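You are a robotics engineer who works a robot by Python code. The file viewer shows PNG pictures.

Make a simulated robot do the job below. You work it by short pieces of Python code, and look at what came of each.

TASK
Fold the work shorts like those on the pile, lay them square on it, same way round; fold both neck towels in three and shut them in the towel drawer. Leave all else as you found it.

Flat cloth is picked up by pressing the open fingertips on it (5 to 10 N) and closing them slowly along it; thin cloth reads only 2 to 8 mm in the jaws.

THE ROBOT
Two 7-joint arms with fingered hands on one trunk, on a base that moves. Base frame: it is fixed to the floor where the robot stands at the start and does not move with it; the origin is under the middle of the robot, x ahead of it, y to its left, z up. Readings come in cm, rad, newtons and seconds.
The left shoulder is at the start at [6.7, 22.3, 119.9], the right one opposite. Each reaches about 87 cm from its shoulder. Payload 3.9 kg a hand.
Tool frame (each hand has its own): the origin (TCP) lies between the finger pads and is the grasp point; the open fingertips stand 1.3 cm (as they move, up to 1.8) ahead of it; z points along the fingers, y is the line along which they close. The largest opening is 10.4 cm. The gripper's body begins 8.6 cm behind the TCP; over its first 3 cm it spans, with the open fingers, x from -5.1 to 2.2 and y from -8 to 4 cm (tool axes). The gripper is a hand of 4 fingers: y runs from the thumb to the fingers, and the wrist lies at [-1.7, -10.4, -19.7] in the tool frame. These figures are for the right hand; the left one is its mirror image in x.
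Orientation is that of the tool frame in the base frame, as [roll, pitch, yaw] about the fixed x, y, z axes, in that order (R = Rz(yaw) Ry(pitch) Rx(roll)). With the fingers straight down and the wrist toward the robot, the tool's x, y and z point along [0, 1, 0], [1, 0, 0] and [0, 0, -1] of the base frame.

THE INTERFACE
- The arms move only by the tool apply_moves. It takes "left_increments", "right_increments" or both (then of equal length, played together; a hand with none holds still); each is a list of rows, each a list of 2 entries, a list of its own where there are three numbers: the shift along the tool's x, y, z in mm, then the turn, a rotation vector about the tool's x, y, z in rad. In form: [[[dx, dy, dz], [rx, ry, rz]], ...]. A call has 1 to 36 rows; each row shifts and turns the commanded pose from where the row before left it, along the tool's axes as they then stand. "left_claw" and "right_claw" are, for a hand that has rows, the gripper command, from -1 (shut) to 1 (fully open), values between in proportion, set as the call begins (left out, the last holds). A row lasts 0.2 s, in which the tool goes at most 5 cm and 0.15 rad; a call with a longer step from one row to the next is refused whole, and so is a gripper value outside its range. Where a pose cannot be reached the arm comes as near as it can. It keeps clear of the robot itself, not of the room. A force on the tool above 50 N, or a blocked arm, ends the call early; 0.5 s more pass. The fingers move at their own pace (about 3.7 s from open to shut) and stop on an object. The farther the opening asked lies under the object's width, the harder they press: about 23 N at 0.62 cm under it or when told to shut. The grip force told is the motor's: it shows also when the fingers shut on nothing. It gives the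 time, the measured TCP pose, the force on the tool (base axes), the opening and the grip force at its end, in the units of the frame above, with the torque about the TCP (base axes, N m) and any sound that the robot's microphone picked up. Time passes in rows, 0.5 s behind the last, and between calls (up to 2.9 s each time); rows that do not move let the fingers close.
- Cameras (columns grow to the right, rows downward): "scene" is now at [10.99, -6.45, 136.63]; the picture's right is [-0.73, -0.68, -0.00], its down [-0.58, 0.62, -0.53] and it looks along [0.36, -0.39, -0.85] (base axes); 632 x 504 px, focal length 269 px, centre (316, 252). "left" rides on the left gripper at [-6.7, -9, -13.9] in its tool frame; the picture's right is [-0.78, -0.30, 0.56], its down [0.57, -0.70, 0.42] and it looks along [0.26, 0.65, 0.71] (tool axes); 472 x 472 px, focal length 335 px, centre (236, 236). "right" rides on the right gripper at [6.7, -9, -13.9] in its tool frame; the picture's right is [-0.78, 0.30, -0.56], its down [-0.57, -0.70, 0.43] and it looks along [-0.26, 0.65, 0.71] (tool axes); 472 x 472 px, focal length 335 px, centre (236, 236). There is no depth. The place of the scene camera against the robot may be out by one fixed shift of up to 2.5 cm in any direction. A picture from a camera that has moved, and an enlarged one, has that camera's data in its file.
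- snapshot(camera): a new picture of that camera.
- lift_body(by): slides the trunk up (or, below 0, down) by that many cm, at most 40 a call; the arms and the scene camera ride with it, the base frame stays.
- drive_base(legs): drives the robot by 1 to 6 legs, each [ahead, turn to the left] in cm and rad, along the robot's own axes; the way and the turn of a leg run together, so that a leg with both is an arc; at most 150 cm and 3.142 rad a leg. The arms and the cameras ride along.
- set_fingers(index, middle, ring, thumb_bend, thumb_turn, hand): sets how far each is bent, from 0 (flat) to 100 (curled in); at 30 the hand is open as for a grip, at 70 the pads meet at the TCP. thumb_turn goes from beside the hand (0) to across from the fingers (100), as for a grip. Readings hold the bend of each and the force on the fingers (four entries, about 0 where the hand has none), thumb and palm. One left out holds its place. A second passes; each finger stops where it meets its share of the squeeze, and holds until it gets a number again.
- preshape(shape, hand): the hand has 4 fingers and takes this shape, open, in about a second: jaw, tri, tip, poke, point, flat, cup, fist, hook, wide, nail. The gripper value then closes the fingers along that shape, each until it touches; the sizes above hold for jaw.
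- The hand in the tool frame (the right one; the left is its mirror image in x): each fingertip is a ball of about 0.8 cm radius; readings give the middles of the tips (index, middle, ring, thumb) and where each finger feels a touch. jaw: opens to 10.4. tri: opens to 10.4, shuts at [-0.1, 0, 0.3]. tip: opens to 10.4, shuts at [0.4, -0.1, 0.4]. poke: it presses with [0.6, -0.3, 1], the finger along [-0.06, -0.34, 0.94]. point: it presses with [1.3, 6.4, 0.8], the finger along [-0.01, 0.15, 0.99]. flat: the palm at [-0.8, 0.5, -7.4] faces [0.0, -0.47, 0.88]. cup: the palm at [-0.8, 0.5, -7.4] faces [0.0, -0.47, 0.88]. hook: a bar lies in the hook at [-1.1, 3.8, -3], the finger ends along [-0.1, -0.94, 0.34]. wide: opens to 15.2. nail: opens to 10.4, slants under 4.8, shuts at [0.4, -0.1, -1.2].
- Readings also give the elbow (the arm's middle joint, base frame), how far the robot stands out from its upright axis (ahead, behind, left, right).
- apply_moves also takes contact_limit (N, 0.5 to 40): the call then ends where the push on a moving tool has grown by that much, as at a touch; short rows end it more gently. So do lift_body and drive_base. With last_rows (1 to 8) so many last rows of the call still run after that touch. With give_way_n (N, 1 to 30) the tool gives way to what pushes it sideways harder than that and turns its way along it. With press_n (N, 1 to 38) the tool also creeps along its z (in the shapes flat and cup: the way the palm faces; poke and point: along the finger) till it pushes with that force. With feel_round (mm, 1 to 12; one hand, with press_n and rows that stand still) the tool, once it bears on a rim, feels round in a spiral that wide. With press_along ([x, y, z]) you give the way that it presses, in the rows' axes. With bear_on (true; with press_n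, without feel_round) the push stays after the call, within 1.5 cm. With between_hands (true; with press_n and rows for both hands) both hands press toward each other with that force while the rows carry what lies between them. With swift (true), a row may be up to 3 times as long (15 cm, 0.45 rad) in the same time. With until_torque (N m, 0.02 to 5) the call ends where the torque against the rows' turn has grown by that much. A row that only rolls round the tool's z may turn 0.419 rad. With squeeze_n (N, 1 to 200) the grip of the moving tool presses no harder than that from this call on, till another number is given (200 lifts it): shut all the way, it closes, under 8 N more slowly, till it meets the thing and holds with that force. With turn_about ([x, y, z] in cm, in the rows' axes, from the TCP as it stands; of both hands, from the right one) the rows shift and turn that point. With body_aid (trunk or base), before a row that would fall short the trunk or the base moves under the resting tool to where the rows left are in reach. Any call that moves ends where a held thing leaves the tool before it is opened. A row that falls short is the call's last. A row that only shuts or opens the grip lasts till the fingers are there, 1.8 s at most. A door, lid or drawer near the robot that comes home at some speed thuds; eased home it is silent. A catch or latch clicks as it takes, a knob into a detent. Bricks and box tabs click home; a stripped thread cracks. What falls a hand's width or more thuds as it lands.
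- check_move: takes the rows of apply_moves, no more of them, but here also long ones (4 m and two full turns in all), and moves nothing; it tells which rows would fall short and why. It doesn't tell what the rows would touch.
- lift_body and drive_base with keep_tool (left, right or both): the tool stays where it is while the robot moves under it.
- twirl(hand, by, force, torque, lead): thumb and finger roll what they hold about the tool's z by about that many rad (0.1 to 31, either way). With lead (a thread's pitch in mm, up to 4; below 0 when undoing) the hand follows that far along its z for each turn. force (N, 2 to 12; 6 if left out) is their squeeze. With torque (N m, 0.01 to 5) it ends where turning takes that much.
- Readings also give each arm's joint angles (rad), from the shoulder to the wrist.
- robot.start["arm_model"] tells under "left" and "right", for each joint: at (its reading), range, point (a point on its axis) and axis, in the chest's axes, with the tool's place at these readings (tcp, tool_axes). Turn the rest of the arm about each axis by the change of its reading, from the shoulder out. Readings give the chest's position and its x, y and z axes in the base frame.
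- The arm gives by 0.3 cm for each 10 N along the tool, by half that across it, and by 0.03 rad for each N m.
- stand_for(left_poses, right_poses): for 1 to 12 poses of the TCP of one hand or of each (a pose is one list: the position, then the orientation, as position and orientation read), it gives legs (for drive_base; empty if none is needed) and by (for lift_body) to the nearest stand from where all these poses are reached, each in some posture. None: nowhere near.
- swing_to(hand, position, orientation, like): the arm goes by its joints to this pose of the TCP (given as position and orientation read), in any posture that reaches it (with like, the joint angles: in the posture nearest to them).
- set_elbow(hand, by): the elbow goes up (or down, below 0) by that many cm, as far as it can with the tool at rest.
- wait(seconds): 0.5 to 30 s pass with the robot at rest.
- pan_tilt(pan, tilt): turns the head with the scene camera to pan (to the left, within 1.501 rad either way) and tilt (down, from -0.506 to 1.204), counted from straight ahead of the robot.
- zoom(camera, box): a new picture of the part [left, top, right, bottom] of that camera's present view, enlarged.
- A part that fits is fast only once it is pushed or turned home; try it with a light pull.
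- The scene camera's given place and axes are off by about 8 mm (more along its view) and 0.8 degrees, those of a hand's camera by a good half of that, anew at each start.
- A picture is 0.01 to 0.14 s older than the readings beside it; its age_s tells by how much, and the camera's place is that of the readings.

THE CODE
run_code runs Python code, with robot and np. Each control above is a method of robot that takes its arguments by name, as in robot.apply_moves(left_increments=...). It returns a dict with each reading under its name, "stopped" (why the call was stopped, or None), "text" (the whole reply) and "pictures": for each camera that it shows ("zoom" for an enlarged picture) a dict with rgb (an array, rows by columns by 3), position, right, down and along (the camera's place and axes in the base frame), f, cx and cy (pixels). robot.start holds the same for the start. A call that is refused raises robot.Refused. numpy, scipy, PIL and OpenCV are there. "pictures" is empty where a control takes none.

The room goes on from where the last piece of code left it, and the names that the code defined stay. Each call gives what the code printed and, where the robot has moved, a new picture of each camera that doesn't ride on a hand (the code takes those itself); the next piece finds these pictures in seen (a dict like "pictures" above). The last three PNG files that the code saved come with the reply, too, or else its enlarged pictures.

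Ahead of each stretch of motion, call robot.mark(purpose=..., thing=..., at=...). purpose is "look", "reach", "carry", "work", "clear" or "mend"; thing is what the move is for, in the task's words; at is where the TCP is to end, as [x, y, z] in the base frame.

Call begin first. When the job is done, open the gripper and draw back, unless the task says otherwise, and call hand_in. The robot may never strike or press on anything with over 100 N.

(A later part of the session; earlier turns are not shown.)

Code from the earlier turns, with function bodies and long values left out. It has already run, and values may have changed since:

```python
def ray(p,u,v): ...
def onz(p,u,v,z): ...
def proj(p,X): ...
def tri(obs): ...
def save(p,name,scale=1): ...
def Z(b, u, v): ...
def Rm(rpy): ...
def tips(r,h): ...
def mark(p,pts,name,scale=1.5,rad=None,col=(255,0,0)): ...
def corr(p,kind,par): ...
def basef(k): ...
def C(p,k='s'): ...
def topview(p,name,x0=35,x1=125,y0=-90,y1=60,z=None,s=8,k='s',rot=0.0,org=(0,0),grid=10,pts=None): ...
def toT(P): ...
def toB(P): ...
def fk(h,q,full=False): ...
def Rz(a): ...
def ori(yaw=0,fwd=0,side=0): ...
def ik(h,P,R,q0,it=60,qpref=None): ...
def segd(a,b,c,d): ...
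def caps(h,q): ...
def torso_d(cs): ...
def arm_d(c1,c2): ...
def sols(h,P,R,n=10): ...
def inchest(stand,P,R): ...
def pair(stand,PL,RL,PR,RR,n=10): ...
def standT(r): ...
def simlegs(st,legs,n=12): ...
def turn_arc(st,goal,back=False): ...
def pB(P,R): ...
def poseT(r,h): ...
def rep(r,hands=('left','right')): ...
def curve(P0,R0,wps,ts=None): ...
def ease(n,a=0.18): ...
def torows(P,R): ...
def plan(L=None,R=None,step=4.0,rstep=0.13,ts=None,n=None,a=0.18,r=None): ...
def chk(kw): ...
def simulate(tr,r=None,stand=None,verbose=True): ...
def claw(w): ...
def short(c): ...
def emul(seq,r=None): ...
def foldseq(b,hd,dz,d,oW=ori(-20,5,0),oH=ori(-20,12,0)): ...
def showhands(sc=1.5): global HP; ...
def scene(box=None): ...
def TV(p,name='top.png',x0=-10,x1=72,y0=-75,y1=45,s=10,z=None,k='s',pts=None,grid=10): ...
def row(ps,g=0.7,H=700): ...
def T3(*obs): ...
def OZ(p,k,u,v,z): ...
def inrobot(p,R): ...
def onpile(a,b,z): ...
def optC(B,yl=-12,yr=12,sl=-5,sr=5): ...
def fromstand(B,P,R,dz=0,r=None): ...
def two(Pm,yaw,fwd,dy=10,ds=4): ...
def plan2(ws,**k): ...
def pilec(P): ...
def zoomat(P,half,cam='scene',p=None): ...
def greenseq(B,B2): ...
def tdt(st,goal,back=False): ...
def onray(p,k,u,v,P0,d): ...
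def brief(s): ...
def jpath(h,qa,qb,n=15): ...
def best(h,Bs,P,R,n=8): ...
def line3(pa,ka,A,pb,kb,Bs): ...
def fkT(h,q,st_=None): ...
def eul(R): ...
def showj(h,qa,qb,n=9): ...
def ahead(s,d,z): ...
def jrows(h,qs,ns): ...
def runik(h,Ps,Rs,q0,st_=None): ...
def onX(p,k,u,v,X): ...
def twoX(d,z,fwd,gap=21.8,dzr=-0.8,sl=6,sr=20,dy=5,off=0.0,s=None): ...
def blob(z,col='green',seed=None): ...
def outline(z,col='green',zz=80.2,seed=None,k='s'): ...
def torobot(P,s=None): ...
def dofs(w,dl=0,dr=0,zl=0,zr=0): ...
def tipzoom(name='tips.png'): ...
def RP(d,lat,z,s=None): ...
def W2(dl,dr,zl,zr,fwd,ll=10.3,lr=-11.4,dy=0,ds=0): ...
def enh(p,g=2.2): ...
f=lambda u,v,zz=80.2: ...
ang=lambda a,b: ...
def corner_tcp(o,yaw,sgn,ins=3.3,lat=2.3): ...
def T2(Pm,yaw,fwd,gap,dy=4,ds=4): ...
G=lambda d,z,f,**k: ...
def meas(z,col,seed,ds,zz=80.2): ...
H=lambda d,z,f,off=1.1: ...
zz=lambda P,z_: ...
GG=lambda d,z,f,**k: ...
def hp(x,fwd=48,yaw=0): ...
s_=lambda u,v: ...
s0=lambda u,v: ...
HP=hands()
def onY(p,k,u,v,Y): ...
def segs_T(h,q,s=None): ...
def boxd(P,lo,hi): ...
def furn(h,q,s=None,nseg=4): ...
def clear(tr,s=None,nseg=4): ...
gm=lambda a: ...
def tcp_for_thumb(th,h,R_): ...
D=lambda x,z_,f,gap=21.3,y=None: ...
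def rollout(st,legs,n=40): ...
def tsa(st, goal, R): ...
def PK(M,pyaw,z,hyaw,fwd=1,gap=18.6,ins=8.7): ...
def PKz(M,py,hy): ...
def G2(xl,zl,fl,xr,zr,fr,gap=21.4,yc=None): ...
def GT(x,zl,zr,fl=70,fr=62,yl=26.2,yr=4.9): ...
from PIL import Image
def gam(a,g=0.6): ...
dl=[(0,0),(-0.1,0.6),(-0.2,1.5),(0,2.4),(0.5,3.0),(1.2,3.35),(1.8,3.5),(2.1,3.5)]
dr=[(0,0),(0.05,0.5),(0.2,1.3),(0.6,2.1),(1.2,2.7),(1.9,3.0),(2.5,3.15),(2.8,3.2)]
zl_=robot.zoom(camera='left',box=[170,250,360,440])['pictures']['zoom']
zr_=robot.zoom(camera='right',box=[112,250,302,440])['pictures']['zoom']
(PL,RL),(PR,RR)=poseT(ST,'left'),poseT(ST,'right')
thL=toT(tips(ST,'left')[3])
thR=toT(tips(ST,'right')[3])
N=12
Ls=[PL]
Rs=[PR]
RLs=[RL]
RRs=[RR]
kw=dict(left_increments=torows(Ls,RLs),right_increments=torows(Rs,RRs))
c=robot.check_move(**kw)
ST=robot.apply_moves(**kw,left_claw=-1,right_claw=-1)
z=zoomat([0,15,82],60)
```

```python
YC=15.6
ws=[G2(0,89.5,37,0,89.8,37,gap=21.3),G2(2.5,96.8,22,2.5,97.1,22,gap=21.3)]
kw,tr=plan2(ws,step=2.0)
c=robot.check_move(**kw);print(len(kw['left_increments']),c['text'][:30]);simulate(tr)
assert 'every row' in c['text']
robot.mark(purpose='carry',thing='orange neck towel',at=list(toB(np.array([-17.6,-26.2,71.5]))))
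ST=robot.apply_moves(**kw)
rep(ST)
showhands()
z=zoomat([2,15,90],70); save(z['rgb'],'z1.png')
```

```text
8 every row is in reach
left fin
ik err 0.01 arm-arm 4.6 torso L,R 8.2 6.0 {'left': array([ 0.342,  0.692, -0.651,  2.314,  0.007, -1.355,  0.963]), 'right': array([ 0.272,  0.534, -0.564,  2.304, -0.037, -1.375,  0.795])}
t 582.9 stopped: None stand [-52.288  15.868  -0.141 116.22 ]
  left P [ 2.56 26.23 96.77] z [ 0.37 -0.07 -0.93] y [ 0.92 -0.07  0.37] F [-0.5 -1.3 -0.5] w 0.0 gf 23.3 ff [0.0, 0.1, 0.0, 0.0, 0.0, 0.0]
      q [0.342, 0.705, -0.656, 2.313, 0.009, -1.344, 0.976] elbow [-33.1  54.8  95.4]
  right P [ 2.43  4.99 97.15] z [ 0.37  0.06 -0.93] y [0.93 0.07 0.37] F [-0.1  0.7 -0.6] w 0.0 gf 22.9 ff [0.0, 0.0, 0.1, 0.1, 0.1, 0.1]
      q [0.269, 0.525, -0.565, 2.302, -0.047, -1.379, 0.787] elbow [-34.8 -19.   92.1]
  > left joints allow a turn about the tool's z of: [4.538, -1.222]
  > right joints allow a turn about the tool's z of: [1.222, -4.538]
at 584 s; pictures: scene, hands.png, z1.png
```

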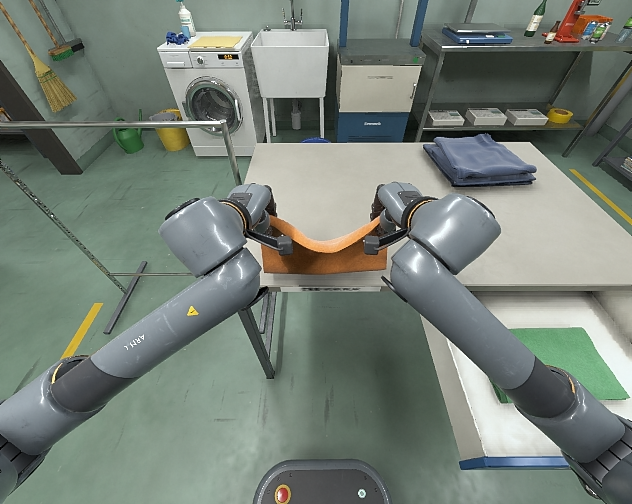

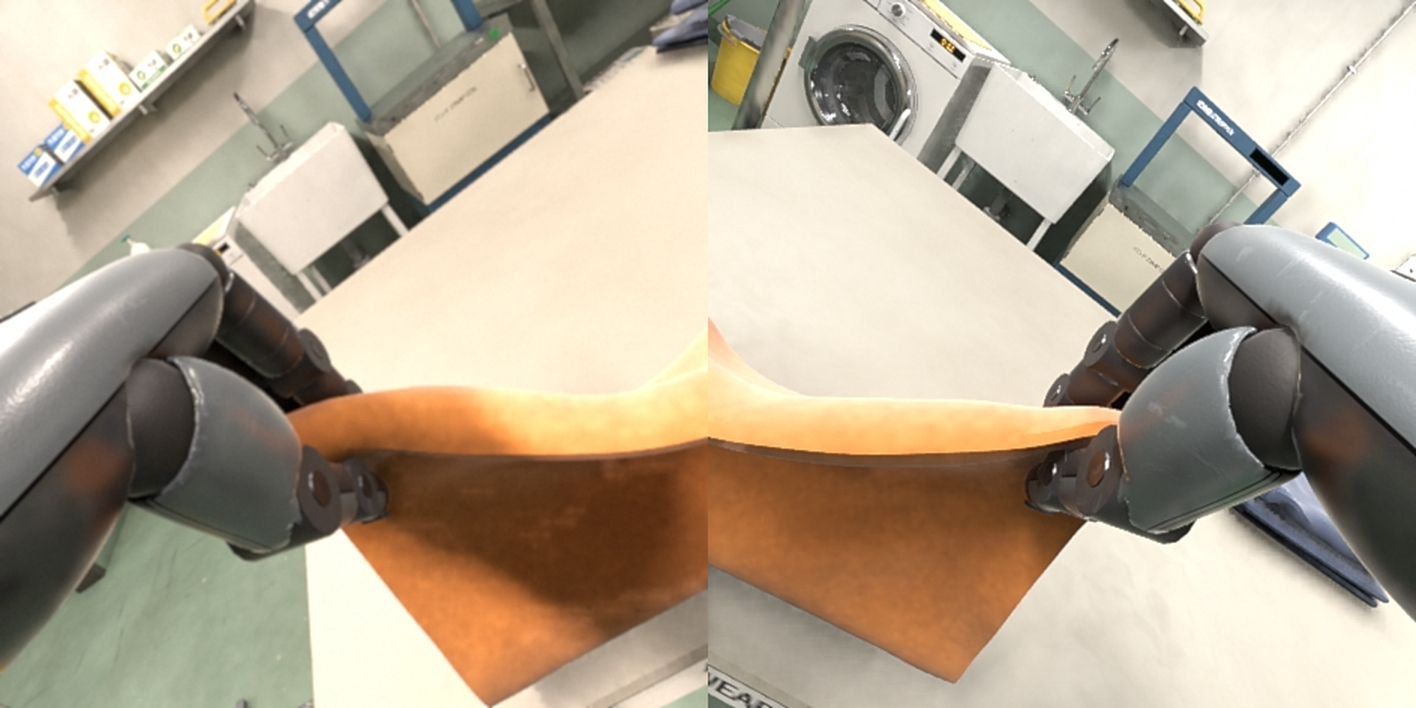

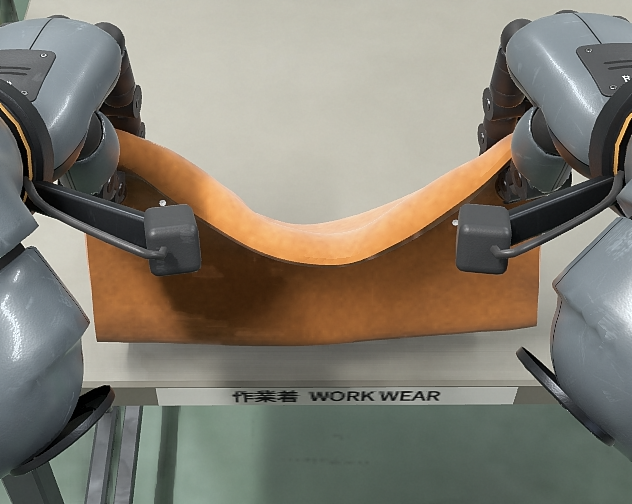

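```python
print('BL',T3((z,'s',97,341),(HP['l'],'l',487/1.5,708/1.5)))
print('BR',T3((z,'s',537,326),(HP['r'],'r',(955-708)/1.5,683/1.5)))
# fold edge between hands: epipolar search
def edge3(uv_s,poly,p2,k2):
    best_=None
    P=np.array(poly,float);T_=np.linspace(0,len(P)-1,80);pts=np.c_[np.interp(T_,range(len(P)),P[:,0]),np.interp(T_,range(len(P)),P[:,1])]
    for u,v in pts:
        X,e=T3((z,'s',*uv_s),(p2,k2,u,v));e=np.max(e)
        if best_ is None or e<best_[1]: best_=(X,e)
    return best_
pl=[(u/1.5,v/1.5) for u,v in [(360,450),(450,456),(550,460),(630,452),(707,440)]]
pr=[((u-708)/1.5,v/1.5) for u,v in [(1100,428),(1010,450),(900,458),(800,450),(710,438)]]
for uv in [(135,175),(215,228),(270,257),(325,264)]: print(uv,edge3(uv,pl,HP['l'],'l'))
for uv in [(325,264),(380,250),(450,215),(497,170)]: print(uv,edge3(uv,pr,HP['r'],'r'))
```

```text
BL (array([-0.2, 28.7, 84.4]), array([0.05, 0.05]))
BR (array([ 3.2, -0.1, 81.2]), array([0.02, 0.02]))
(135, 175) (array([-1.5, 24.4, 99.9]), np.float64(0.04))
(215, 228) (array([-4.9, 20.3, 99.6]), np.float64(0.0))
(270, 257) (array([-2.7, 17.7, 95.3]), np.float64(0.15))
(325, 264) (array([159.5,   3.5, -90.5]), np.float64(0.06))
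(325, 264) (array([ 1. , 14.6, 90.2]), np.float64(0.0))
(380, 250) (array([-5.3, 12.4, 98.4]), np.float64(0.03))
(450, 215) (array([ -6. ,   9.5, 101.5]), np.float64(0.0))
(497, 170) (array([ -3.8,   7.1, 102.2]), np.float64(0.03))
at 584 s; pictures: none, as the robot has not moved
```

```python
ws=[G2(2.0,97.0,22,2.0,97.3,22,gap=23.0)]
kw,tr=plan2(ws,n=4)
ST=robot.apply_moves(**kw,contact_limit=3)
rep(ST)
showhands()
z=zoomat([2,15,90],70); save(z['rgb'],'z1.png')
```

```text
t 586.6 stopped: None stand [-52.28   15.879  -0.141 116.2  ]
  left P [ 2.   27.12 96.97] z [ 0.37 -0.07 -0.93] y [ 0.93 -0.07  0.37] F [-0.6 -1.6 -1. ] w 0.0 gf 23.1 ff [0.0, 0.0, 0.0, 0.0, 0.1, 0.1]
      q [0.321, 0.726, -0.632, 2.34, 0.03, -1.349, 0.963] elbow [-33.8  55.4  95.6]
  right P [ 1.97  4.04 97.27] z [ 0.37  0.07 -0.93] y [0.92 0.07 0.38] F [-0.1  1.1 -0.3] w 0.0 gf 23.0 ff [0.1, 0.1, 0.0, 0.1, 0.1, 0.0]
      q [0.241, 0.555, -0.543, 2.334, -0.026, -1.365, 0.792] elbow [-35.7 -20.   92.3]
  > left joints allow a turn about the tool's z of: [4.538, -1.222]
  > right joints allow a turn about the tool's z of: [1.222, -4.538]
at 588 s; pictures: scene, hands.png, z1.png
```

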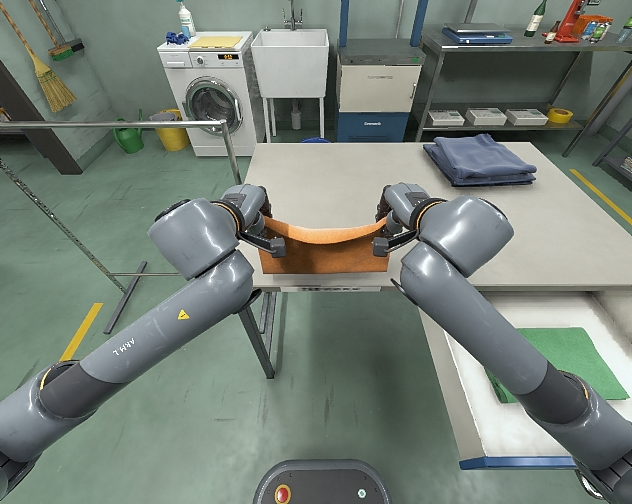

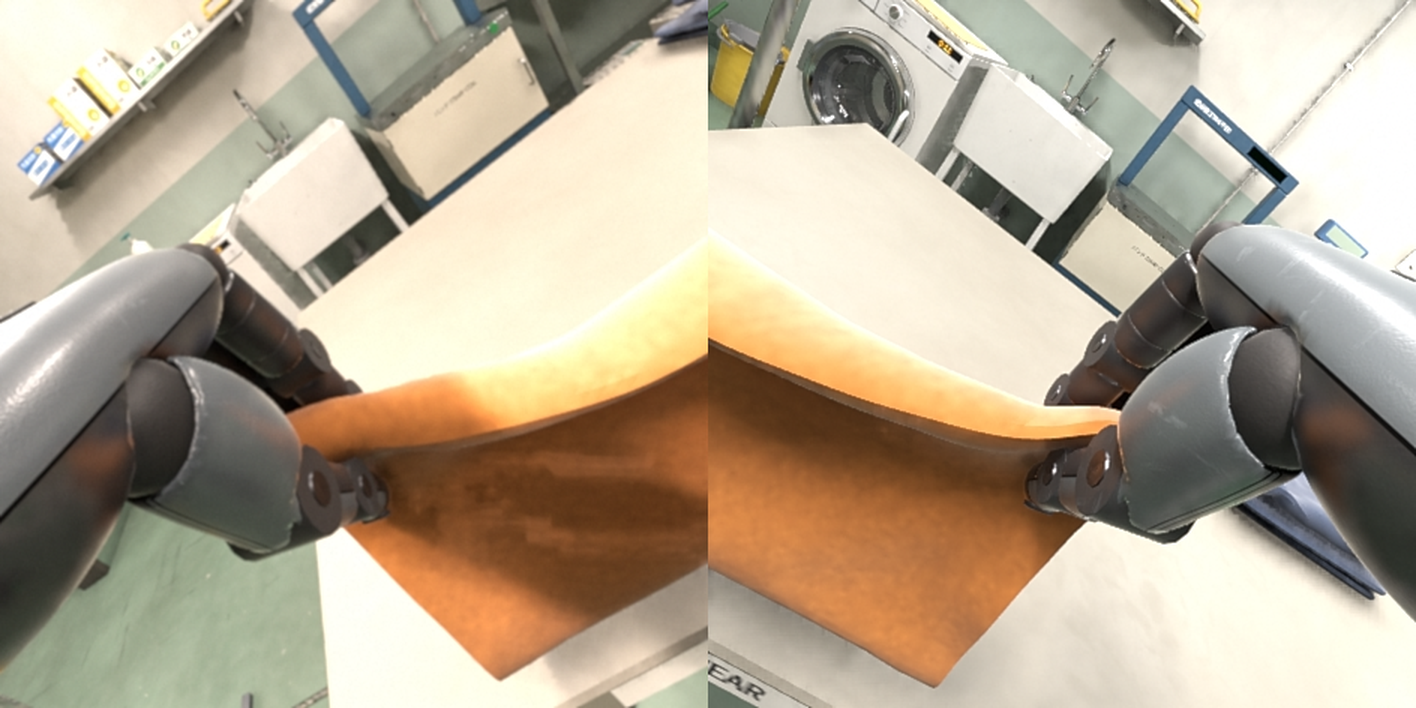

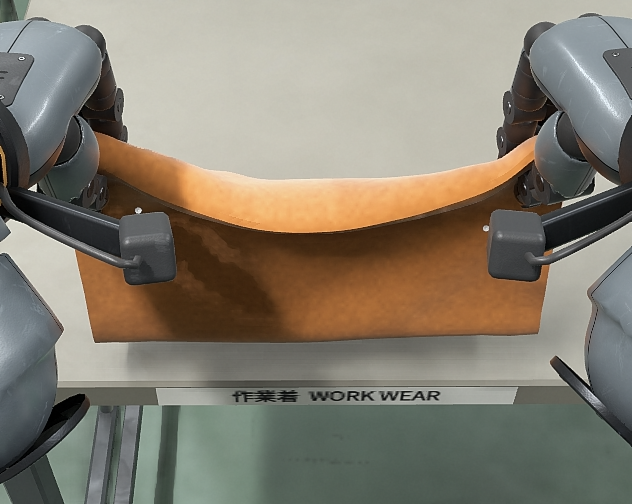

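```python
legs=tdt(standT(ST),(-66,-33,0));print(legs)
ST=robot.drive_base(legs=legs)
rep(ST);print(ST['text'][-100:])
showhands()
z=scene([196,200,446,400]); save(z['rgb'],'z1.png')
```

```text
[[0.0, -1.8419826566028397], [50.76846816330364, 0.0], [0.0, 1.8444478084715614]]
t 599.8 stopped: None stand [-65.596 -33.743   1.691 116.21 ]
  left P [-11.69 -20.8   96.98] z [ 0.37 -0.06 -0.93] y [ 0.93 -0.04  0.37] F [-0.2 -2.5 -0.7] w 0.0 gf 23.0 ff [0.0, 0.1, 0.0, 0.0, 0.1, 0.1]
      q [0.319, 0.724, -0.63, 2.34, 0.031, -1.349, 0.96] elbow [-48.3   6.3  95.5]
  right P [-11.   -43.91  97.27] z [ 0.37  0.09 -0.93] y [0.92 0.09 0.38] F [ 0.   2.  -0.3] w 0.0 gf 23.5 ff [0.1, 0.0, 0.0, 0.0, 0.0, 0.0]
      q [0.241, 0.553, -0.543, 2.332, -0.028, -1.367, 0.791] elbow [-47.8 -69.   92.2]
4, -0.1151, -0.0002], [0.1151, 0.9934, 0.0001], [0.0002, -0.0001, 1.0]]
head pan, tilt: [0.0, 0.848]
at 600 s; pictures: scene, hands.png, z1.png
```

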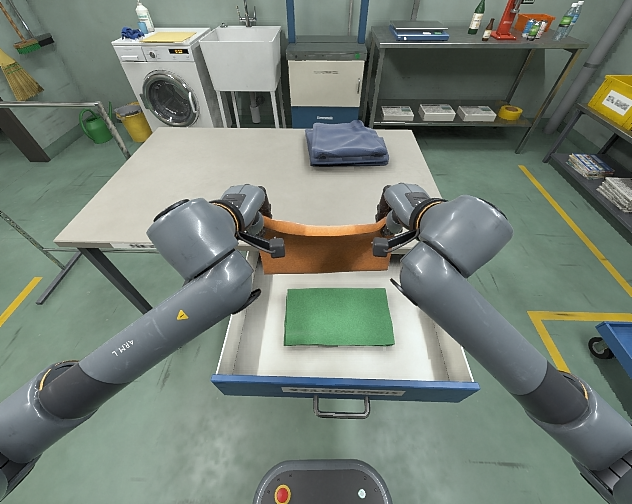

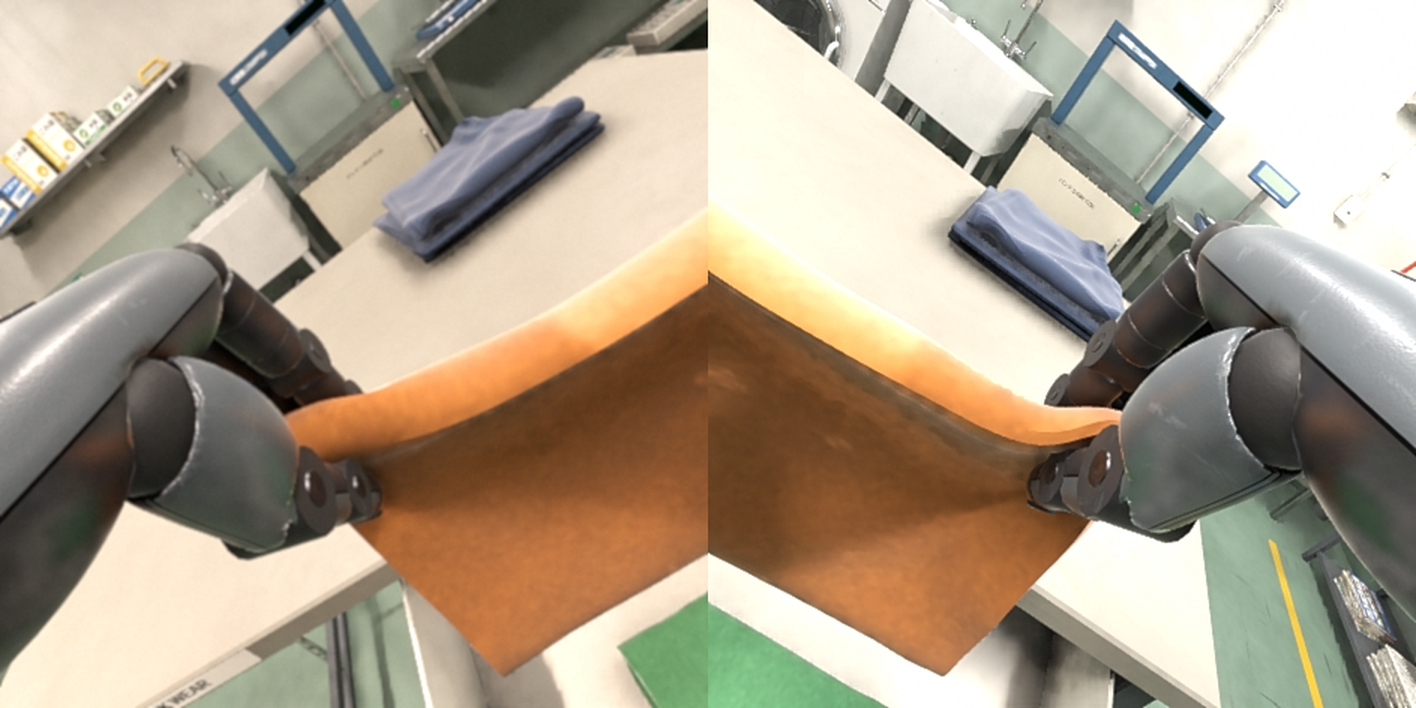

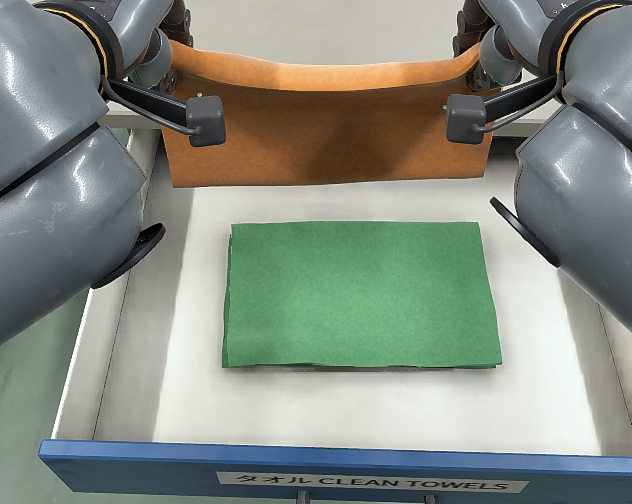

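```python
for n,(u,v) in {'farL':(232,224),'farR':(479,222),'nearL':(223,366),'nearR':(501,364)}.items(): print(n,OZ(z,'s',u,v,68.3))
print('front top', OZ(z,'s',42,440,76.4),OZ(z,'s',40,455,76.4),OZ(z,'s',630,457,76.4),OZ(z,'s',630,476,76.4))
print('BL',T3((z,'s',173,187),(HP['l'],'l',500/1.5,676/1.5)))
print('BR',T3((z,'s',484,177),(HP['r'],'r',(945-708)/1.5,676/1.5)))
for z_ in [82,83,84,85]:
    a,b=OZ(z,'s',173,187,z_),OZ(z,'s',484,177,z_);print(z_,a,b,np.linalg.norm(a-b).round(1))
print('green farL by left cam',T3((z,'s',232,224),(HP['l'],'l',618/1.5,648/1.5)), OZ(HP['l'],'l',618/1.5,648/1.5,68.3))
```

```text
farL [ -7.1 -22.6  68.3]
farR [ -6.3 -50.7  68.3]
nearL [-23.6 -23.3  68.3]
nearR [-22.9 -50.4  68.3]
front top [-33.2 -10.6  76.4] [-34.3 -10.7  76.4] [-33.5 -56.9  76.4] [-34.9 -56.5  76.4]
BL (array([-12.9, -18.9,  83. ]), array([0.04, 0.04]))
BR (array([-10.6, -47.9,  82.1]), array([0.06, 0.06]))
82 [-12.2 -18.7  82. ] [-10.5 -48.   82. ] 29.3
83 [-12.9 -19.   83. ] [-11.2 -47.7  83. ] 28.8
84 [-13.7 -19.2  84. ] [-12.  -47.3  84. ] 28.2
85 [-14.4 -19.5  85. ] [-12.8 -47.   85. ] 27.5
green farL by left cam (array([ -7.4, -22.8,  68.8]), array([0.1, 0.1])) [ -7.2 -22.9  68.3]
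at 600 s; pictures: none, as the robot has not moved
```

```python
def DO(x,z_,f,gap=22.6,y=-35.8,dzr=0.35):
    a=T2([x,y,z_],0,f,gap)[0];b=T2([x,y,z_+dzr],0,f,gap)[1];return a,b
ws=[DO(-6.5,91,22),DO(-5.2,85,22),DO(-6.9,82.2,22),DO(-10.6,79.3,21)]
kw,tr=plan2(ws,step=2.0)
c=robot.check_move(**kw);print(len(kw['left_increments']),c['text'][:30]);simulate(tr);clear(tr,nseg=7)
print(np.round(tr['left'][0],1)[:,[0,2]].tolist())
ws2=ws+[DO(-15.8,75.3,18),DO(-20.2,71.8,13)]
kw2,tr2=plan2(ws2,step=2.0)
c=robot.check_move(**kw2);print(len(kw2['left_increments']),c['text'][:30]);simulate(tr2);clear(tr2,nseg=7);clear(tr2,nseg=4)
print(np.round(tr2['left'][0],1)[:,[0,2]].tolist())
```

```text
14 every row is in reach
left fin
ik err 0.03 arm-arm 5.9 torso L,R 10.9 9.7 {'left': array([ 0.182,  0.589, -0.85 ,  1.924, -0.337, -0.94 ,  1.142]), 'right': array([-0.046,  0.519, -0.586,  2.005, -0.287, -0.861,  0.89 ])}
left {'table': 4.0, 'front': 9.8, 'wallL': 10.0, 'wallR': 32.2} ikerr 0.03 [ 0.18  0.59 -0.85  1.92 -0.34 -0.94  1.14]
right {'table': 4.3, 'front': 9.7, 'wallL': 30.3, 'wallR': 9.9} ikerr 0.02 [-0.05  0.52 -0.59  2.   -0.29 -0.86  0.89]
[[-11.7, 97.0], [-11.0, 96.5], [-9.9, 95.6], [-8.7, 94.5], [-7.6, 93.2], [-6.8, 91.8], [-6.2, 90.2], [-5.7, 88.5], [-5.3, 86.6], [-5.2, 84.8], [-6.0, 83.2], [-7.2, 81.8], [-8.6, 80.6], [-9.9, 79.7], [-10.6, 79.3]]
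21 every row is in reach
left fin
ik err 0.03 arm-arm 5.9 torso L,R 7.0 6.8 {'left': array([-0.026,  0.624, -0.93 ,  1.973, -0.438, -0.928,  1.205]), 'right': array([-0.286,  0.532, -0.649,  2.045, -0.39 , -0.812,  0.937])}
left {'table': 4.0, 'front': 3.5, 'wallL': 7.0, 'wallR': 30.5} ikerr 0.03 [-0.03  0.62 -0.93  1.97 -0.44 -0.93  1.2 ]
right {'table': 4.3, 'front': 3.8, 'wallL': 28.4, 'wallR': 9.3} ikerr 0.03 [-0.29  0.53 -0.65  2.05 -0.39 -0.81  0.94]
left {'table': 17.8, 'front': 3.5, 'wallL': 7.4, 'wallR': 36.3} ikerr 0.03 [-0.03  0.62 -0.93  1.97 -0.44 -0.93  1.2 ]
right {'table': 18.0, 'front': 3.8, 'wallL': 34.2, 'wallR': 9.4} ikerr 0.03 [-0.29  0.53 -0.65  2.05 -0.39 -0.81  0.94]
[[-11.7, 97.0], [-11.1, 96.6], [-10.2, 95.9], [-9.0, 94.8], [-7.9, 93.5], [-7.0, 92.1], [-6.4, 90.6], [-5.8, 88.9], [-5.4, 87.0], [-5.2, 85.1], [-5.8, 83.5], [-7.1, 82.0], [-8.5, 80.8], [-10.0, 79.7], [-11.5, 78.6], [-13.0, 77.5], [-14.5, 76.3], [-15.9, 75.2], [-17.4, 74.0], [-18.7, 73.0], [-19.6, 72.2], [-20.2, 71.8]]
at 600 s; pictures: scene
```

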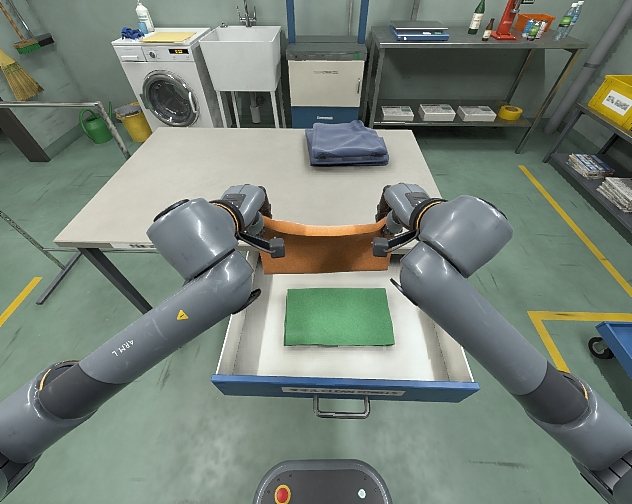

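```python
robot.mark(purpose='carry',thing='orange neck towel',at=list(toB(np.array([-20.2,-24.5,71.8]))))
ST=robot.apply_moves(**kw)
rep(ST)
showhands()
z=scene([226,220,446,396]); save(z['rgb'],'z1.png')
```

```text
t 603.0 stopped: None stand [-65.596 -33.743   1.639 116.22 ]
  left P [-10.63 -24.59  79.37] z [ 0.36 -0.07 -0.93] y [ 0.93 -0.07  0.36] F [-0.2 -1.2 -0.7] w 0.0 gf 23.1 ff [0.0, 0.0, 0.1, 0.1, 0.0, 0.1]
      q [0.168, 0.578, -0.838, 1.925, -0.346, -0.93, 1.131] elbow [-52.7   2.6  91.5]
  right P [-10.57 -47.09  79.65] z [ 0.36  0.07 -0.93] y [0.93 0.07 0.36] F [-0.1  0.8 -0.5] w 0.0 gf 22.9 ff [0.1, 0.0, 0.0, 0.1, 0.0, 0.0]
      q [-0.049, 0.51, -0.585, 2.0, -0.297, -0.853, 0.89] elbow [-56.6 -68.5  90.1]
  > left joints allow a turn about the tool's z of: [4.887, -1.396]
  > right joints allow a turn about the tool's z of: [1.047, -1.222]
at 603 s; pictures: scene, hands.png, z1.png
```

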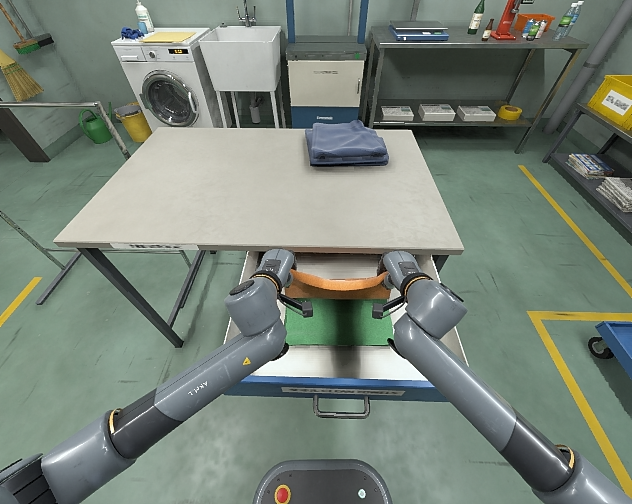

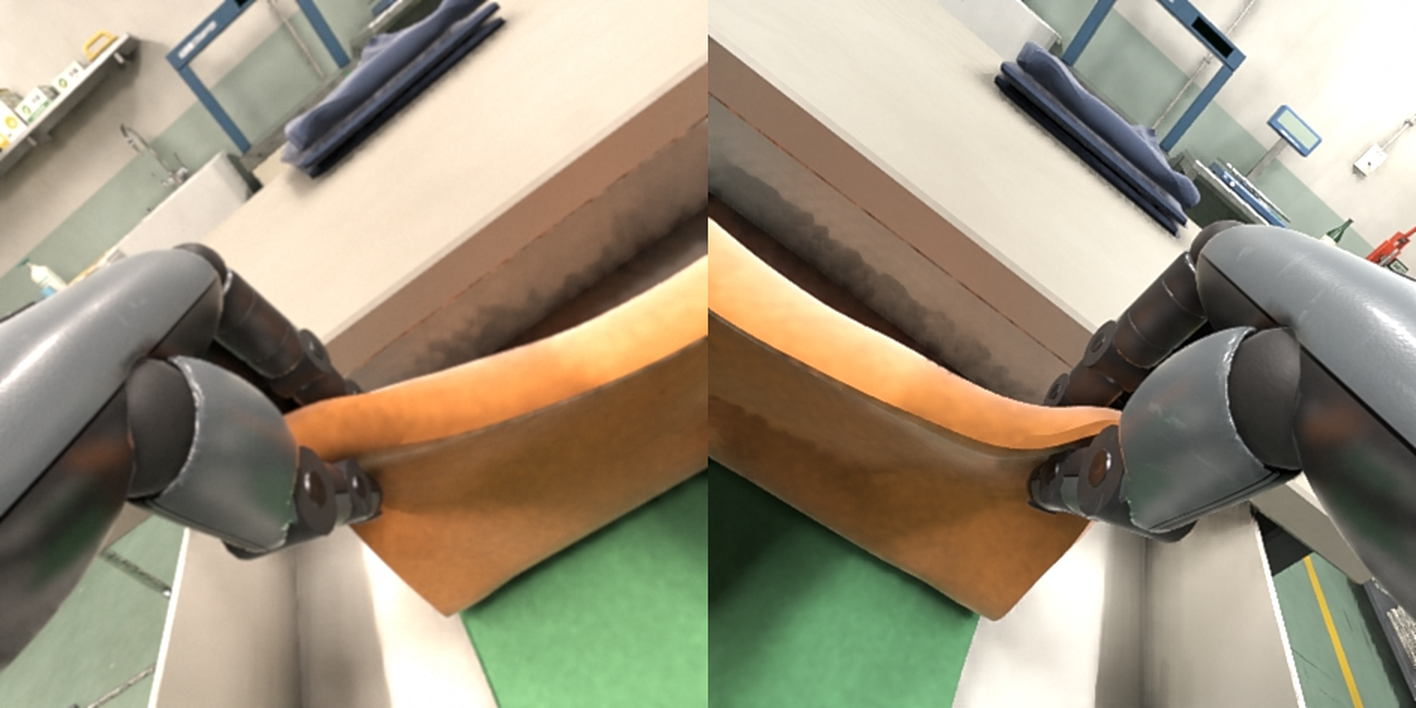

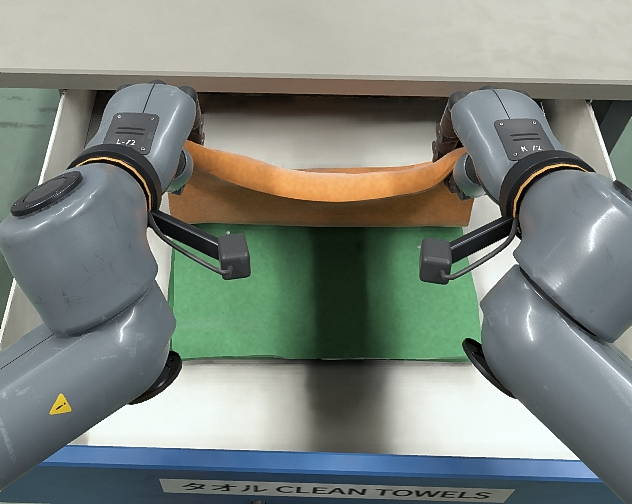

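```python
for z_ in [69,70,71]: print(z_,OZ(z,'s',330,167,z_),OZ(z,'s',330,226,z_))
z2=scene([290,262,390,342]); save(z2['rgb'],'z1.png')
print(OZ(HP['l'],'l',448/1.5,615/1.5,69.3),OZ(HP['r'],'r',(997-708)/1.5,620/1.5,69.7))
```

```text
69 [ -3.6 -38.   69. ] [-10.6 -37.7  69. ]
70 [ -4.4 -37.9  70. ] [-11.2 -37.6  70. ]
71 [ -5.1 -37.8  71. ] [-11.8 -37.5  71. ]
[-10.6 -22.6  69.3] [-10.2 -50.7  69.7]
at 603 s; pictures: z1.png
```

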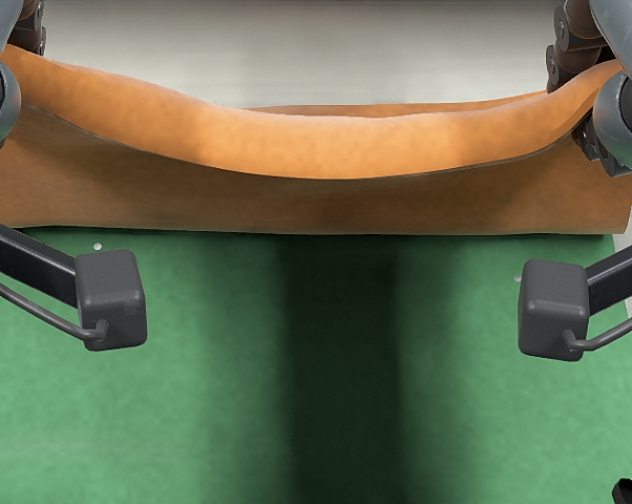

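```python
ws=[DO(-15.6,75.3,18),DO(-19.8,71.9,13)]
kw,tr=plan2(ws,step=1.8)
c=robot.check_move(**kw);print(len(kw['left_increments']),c['text'][:30]);clear(tr,nseg=7)
assert 'every row' in c['text']
ST=robot.apply_moves(**kw)
rep(ST)
showhands()
z=scene([226,220,446,396]); save(z['rgb'],'z1.png')
```

```text
8 every row is in reach
left fin
left {'table': 5.6, 'front': 3.7, 'wallL': 7.1, 'wallR': 30.5} ikerr 0.03 [-0.03  0.61 -0.91  1.97 -0.43 -0.93  1.18]
right {'table': 5.7, 'front': 4.0, 'wallL': 28.4, 'wallR': 9.4} ikerr 0.03 [-0.27  0.53 -0.65  2.04 -0.38 -0.82  0.93]
t 605.5 stopped: None stand [-65.586 -33.741   1.639 116.24 ]
  left P [-19.78 -24.43  71.89] z [ 0.22 -0.07 -0.97] y [ 0.97 -0.07  0.22] F [-0.3 -1.7 -0.5] w 0.0 gf 23.6 ff [0.0, 0.1, 0.0, 0.0, 0.1, 0.1]
      q [-0.016, 0.623, -0.923, 1.97, -0.415, -0.929, 1.19] elbow [-58.3   3.7  91.4]
  right P [-19.83 -47.18  72.28] z [ 0.22  0.07 -0.97] y [0.97 0.07 0.23] F [ 0.2  0.7 -0.1] w 0.0 gf 23.0 ff [0.1, 0.0, 0.0, 0.1, 0.1, 0.0]
      q [-0.276, 0.529, -0.646, 2.04, -0.38, -0.817, 0.929] elbow [-63.6 -68.9  90.9]
  > left joints allow a turn about the tool's z of: [4.712, -1.396]
  > right joints allow a turn about the tool's z of: [1.047, -1.222]
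at 606 s; pictures: scene, hands.png, z1.png
```

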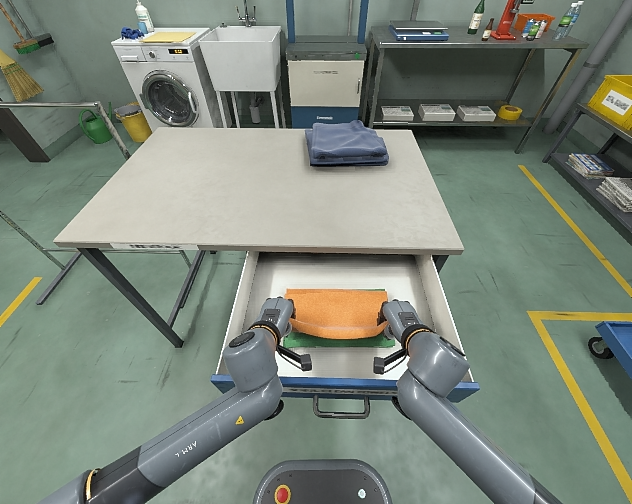

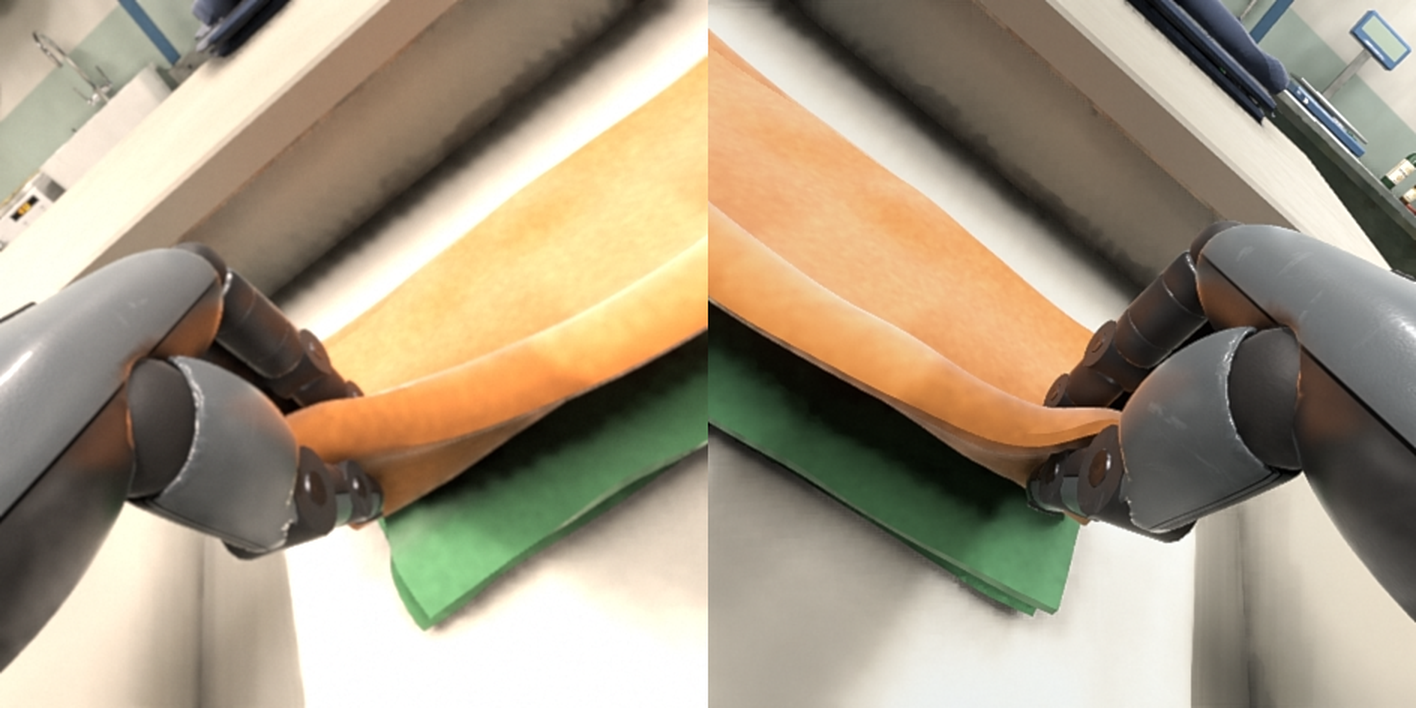

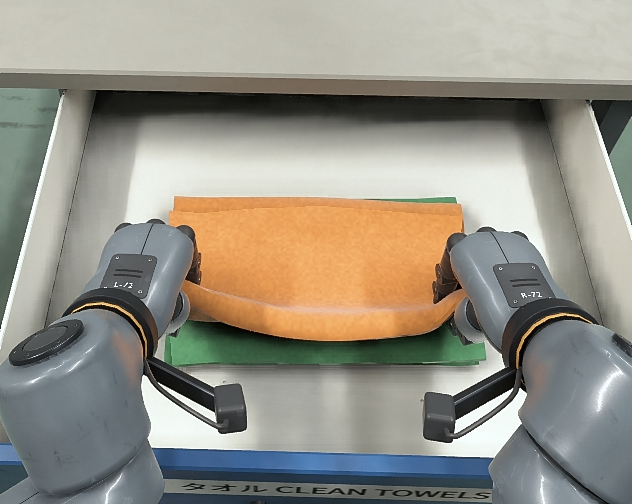

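```python
robot.mark(purpose='clear',thing='orange neck towel',at=list(toB(np.array([-21,-20.5,82]))))
kw,tr=plan2([DO(-19.7,71.8,13,gap=22.7)],n=2)
for k in kw: kw[k]=list(kw[k])+[[[0,0,0],[0,0,0]]]*5
ST=robot.apply_moves(**kw,left_claw=claw(4.2),right_claw=claw(4.2),contact_limit=12)
rep(ST)
showhands()
z=scene([226,220,446,396]); save(z['rgb'],'z1.png')
wsr=[(T2([-21.8,-36.6,71.6],0,9,31.6)[0],T2([-21.8,-36.6,71.9],0,9,31.6)[1])]
kw,tr=plan2(wsr,step=1.2)
c=robot.check_move(**kw);print(len(kw['left_increments']),c['text'][:30]);clear(tr,nseg=7)
```

```text
t 607.1 stopped: None stand [-65.607 -33.734   1.639 116.24 ]
  left P [-19.75 -24.42  71.78] z [ 0.22 -0.07 -0.97] y [ 0.97 -0.07  0.23] F [-0.5 -1.  -0.2] w 4.16 gf 0.1 ff [0.0, 0.0, 0.0, 0.0, 0.0, 0.1]
      q [-0.021, 0.618, -0.922, 1.963, -0.431, -0.925, 1.199] elbow [-58.5   3.6  91.3]
  right P [-19.72 -47.15  72.15] z [ 0.22  0.07 -0.97] y [0.97 0.07 0.22] F [-0.2  0.3 -0.2] w 4.22 gf 0.0 ff [0.0, 0.0, 0.1, 0.0, 0.0, 0.1]
      q [-0.271, 0.527, -0.646, 2.035, -0.377, -0.817, 0.929] elbow [-63.5 -68.9  90.8]
  > left joints allow a turn about the tool's z of: [4.712, -1.396]
  > right joints allow a turn about the tool's z of: [1.047, -1.222]
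6 every row is in reach
left fin
left {'table': 14.2, 'front': 3.6, 'wallL': 3.7, 'wallR': 30.5} ikerr 0.02 [-0.07  0.74 -0.88  2.06 -0.31 -0.92  1.16]
right {'table': 14.1, 'front': 4.0, 'wallL': 28.4, 'wallR': 4.4} ikerr 0.02 [-0.34  0.68 -0.56  2.12 -0.2  -0.79  0.89]
at 607 s; pictures: scene, hands.png, z1.png
```

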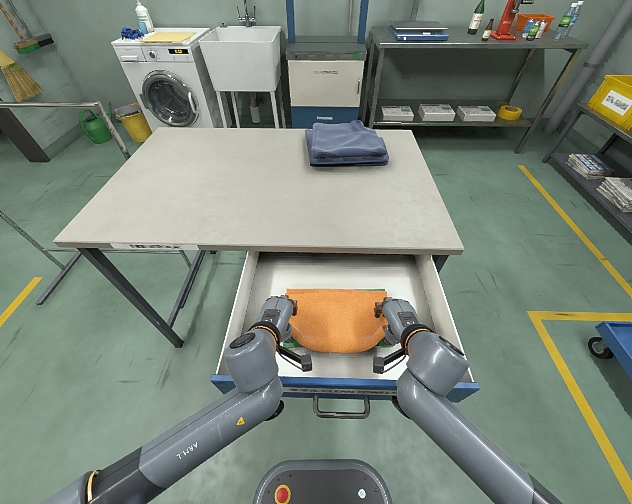

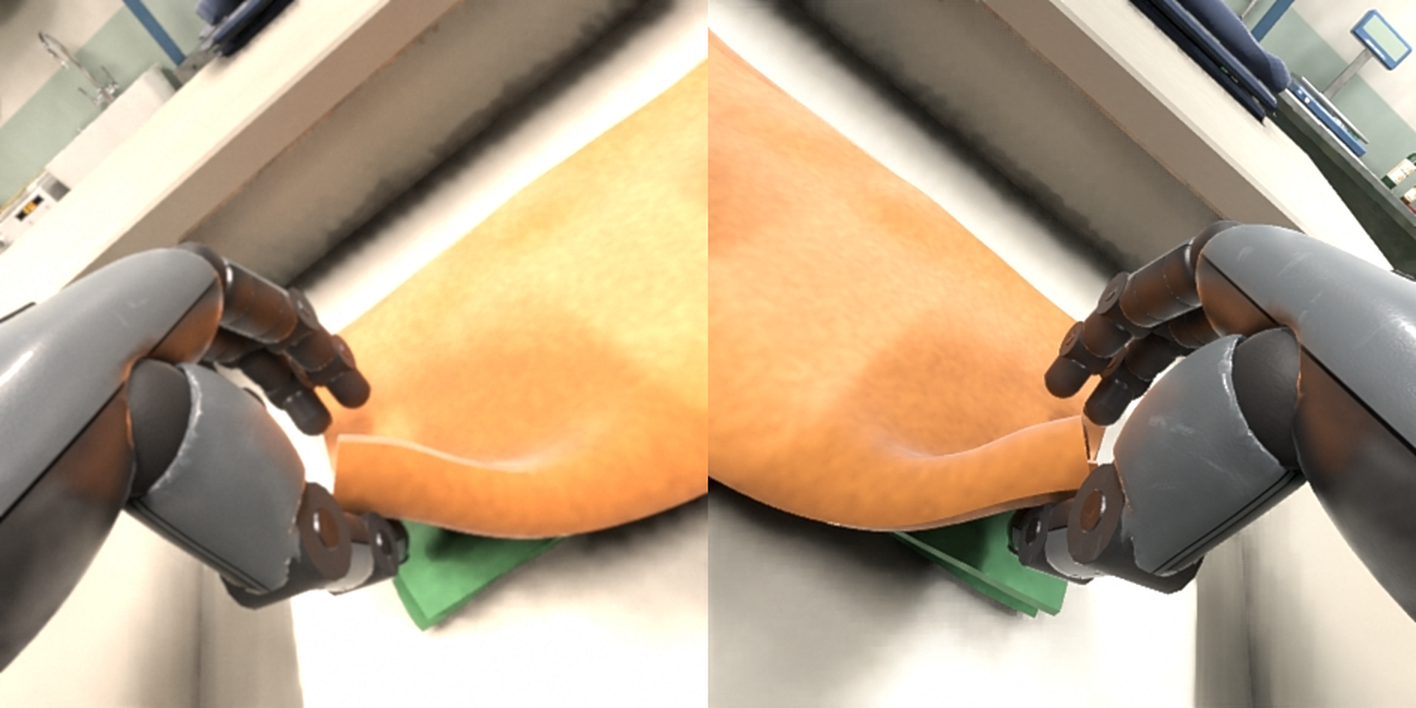

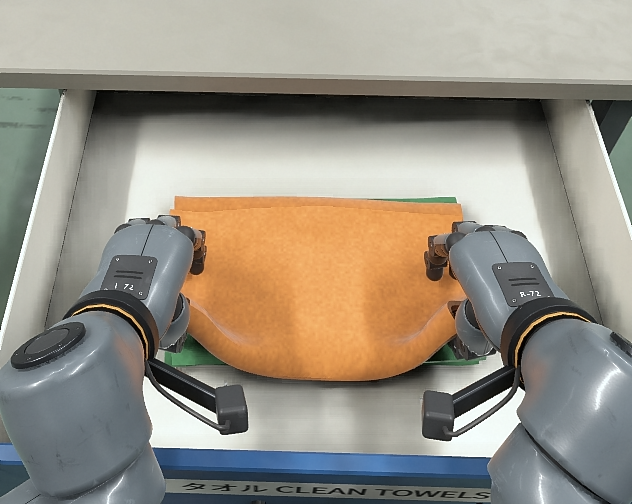

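```python
wsr=[(T2([-21.6,-35.9,71.8],0,11,25)[0],T2([-21.6,-35.9,72.1],0,11,25)[1]),(T2([-22.8,-36.6,71.7],0,8,31.6)[0],T2([-22.8,-36.6,72.0],0,8,31.6)[1])]
kw,tr=plan2(wsr,step=1.2)
c=robot.check_move(**kw);print(len(kw['left_increments']),c['text'][:30]);clear(tr,nseg=7)
assert 'every row' in c['text']
ST=robot.apply_moves(**kw,contact_limit=10)
rep(ST)
showhands()
z=scene([226,220,446,396]); save(z['rgb'],'z1.png')
```

```text
7 every row is in reach
left fin
left {'table': 14.2, 'front': 3.5, 'wallL': 3.7, 'wallR': 30.5} ikerr 0.02 [-0.09  0.75 -0.88  2.08 -0.3  -0.94  1.16]
right {'table': 14.1, 'front': 3.7, 'wallL': 28.4, 'wallR': 4.5} ikerr 0.03 [-0.37  0.69 -0.57  2.15 -0.2  -0.81  0.89]
t 610.1 stopped: None stand [-65.606 -33.744   1.639 116.24 ]
  left P [-22.76 -20.82  71.79] z [ 0.14 -0.07 -0.99] y [ 0.99 -0.07  0.14] F [-0.5 -1.1 -0.2] w 4.16 gf 0.1 ff [0.0, 0.0, 0.0, 0.0, 0.0, 0.0]
      q [-0.098, 0.74, -0.874, 2.084, -0.309, -0.934, 1.152] elbow [-60.7   6.5  93.3]
  right P [-22.74 -52.41  72.04] z [ 0.14  0.07 -0.99] y [0.99 0.08 0.14] F [-0.4  0.1 -0.1] w 4.22 gf 0.1 ff [0.1, 0.0, 0.0, 0.0, 0.0, 0.0]
      q [-0.367, 0.689, -0.56, 2.147, -0.188, -0.806, 0.876] elbow [-65.7 -73.   93.9]
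  > left joints allow a turn about the tool's z of: [5.236, -1.571]
  > right joints allow a turn about the tool's z of: [1.396, -1.047]
at 610 s; pictures: scene, hands.png, z1.png
```

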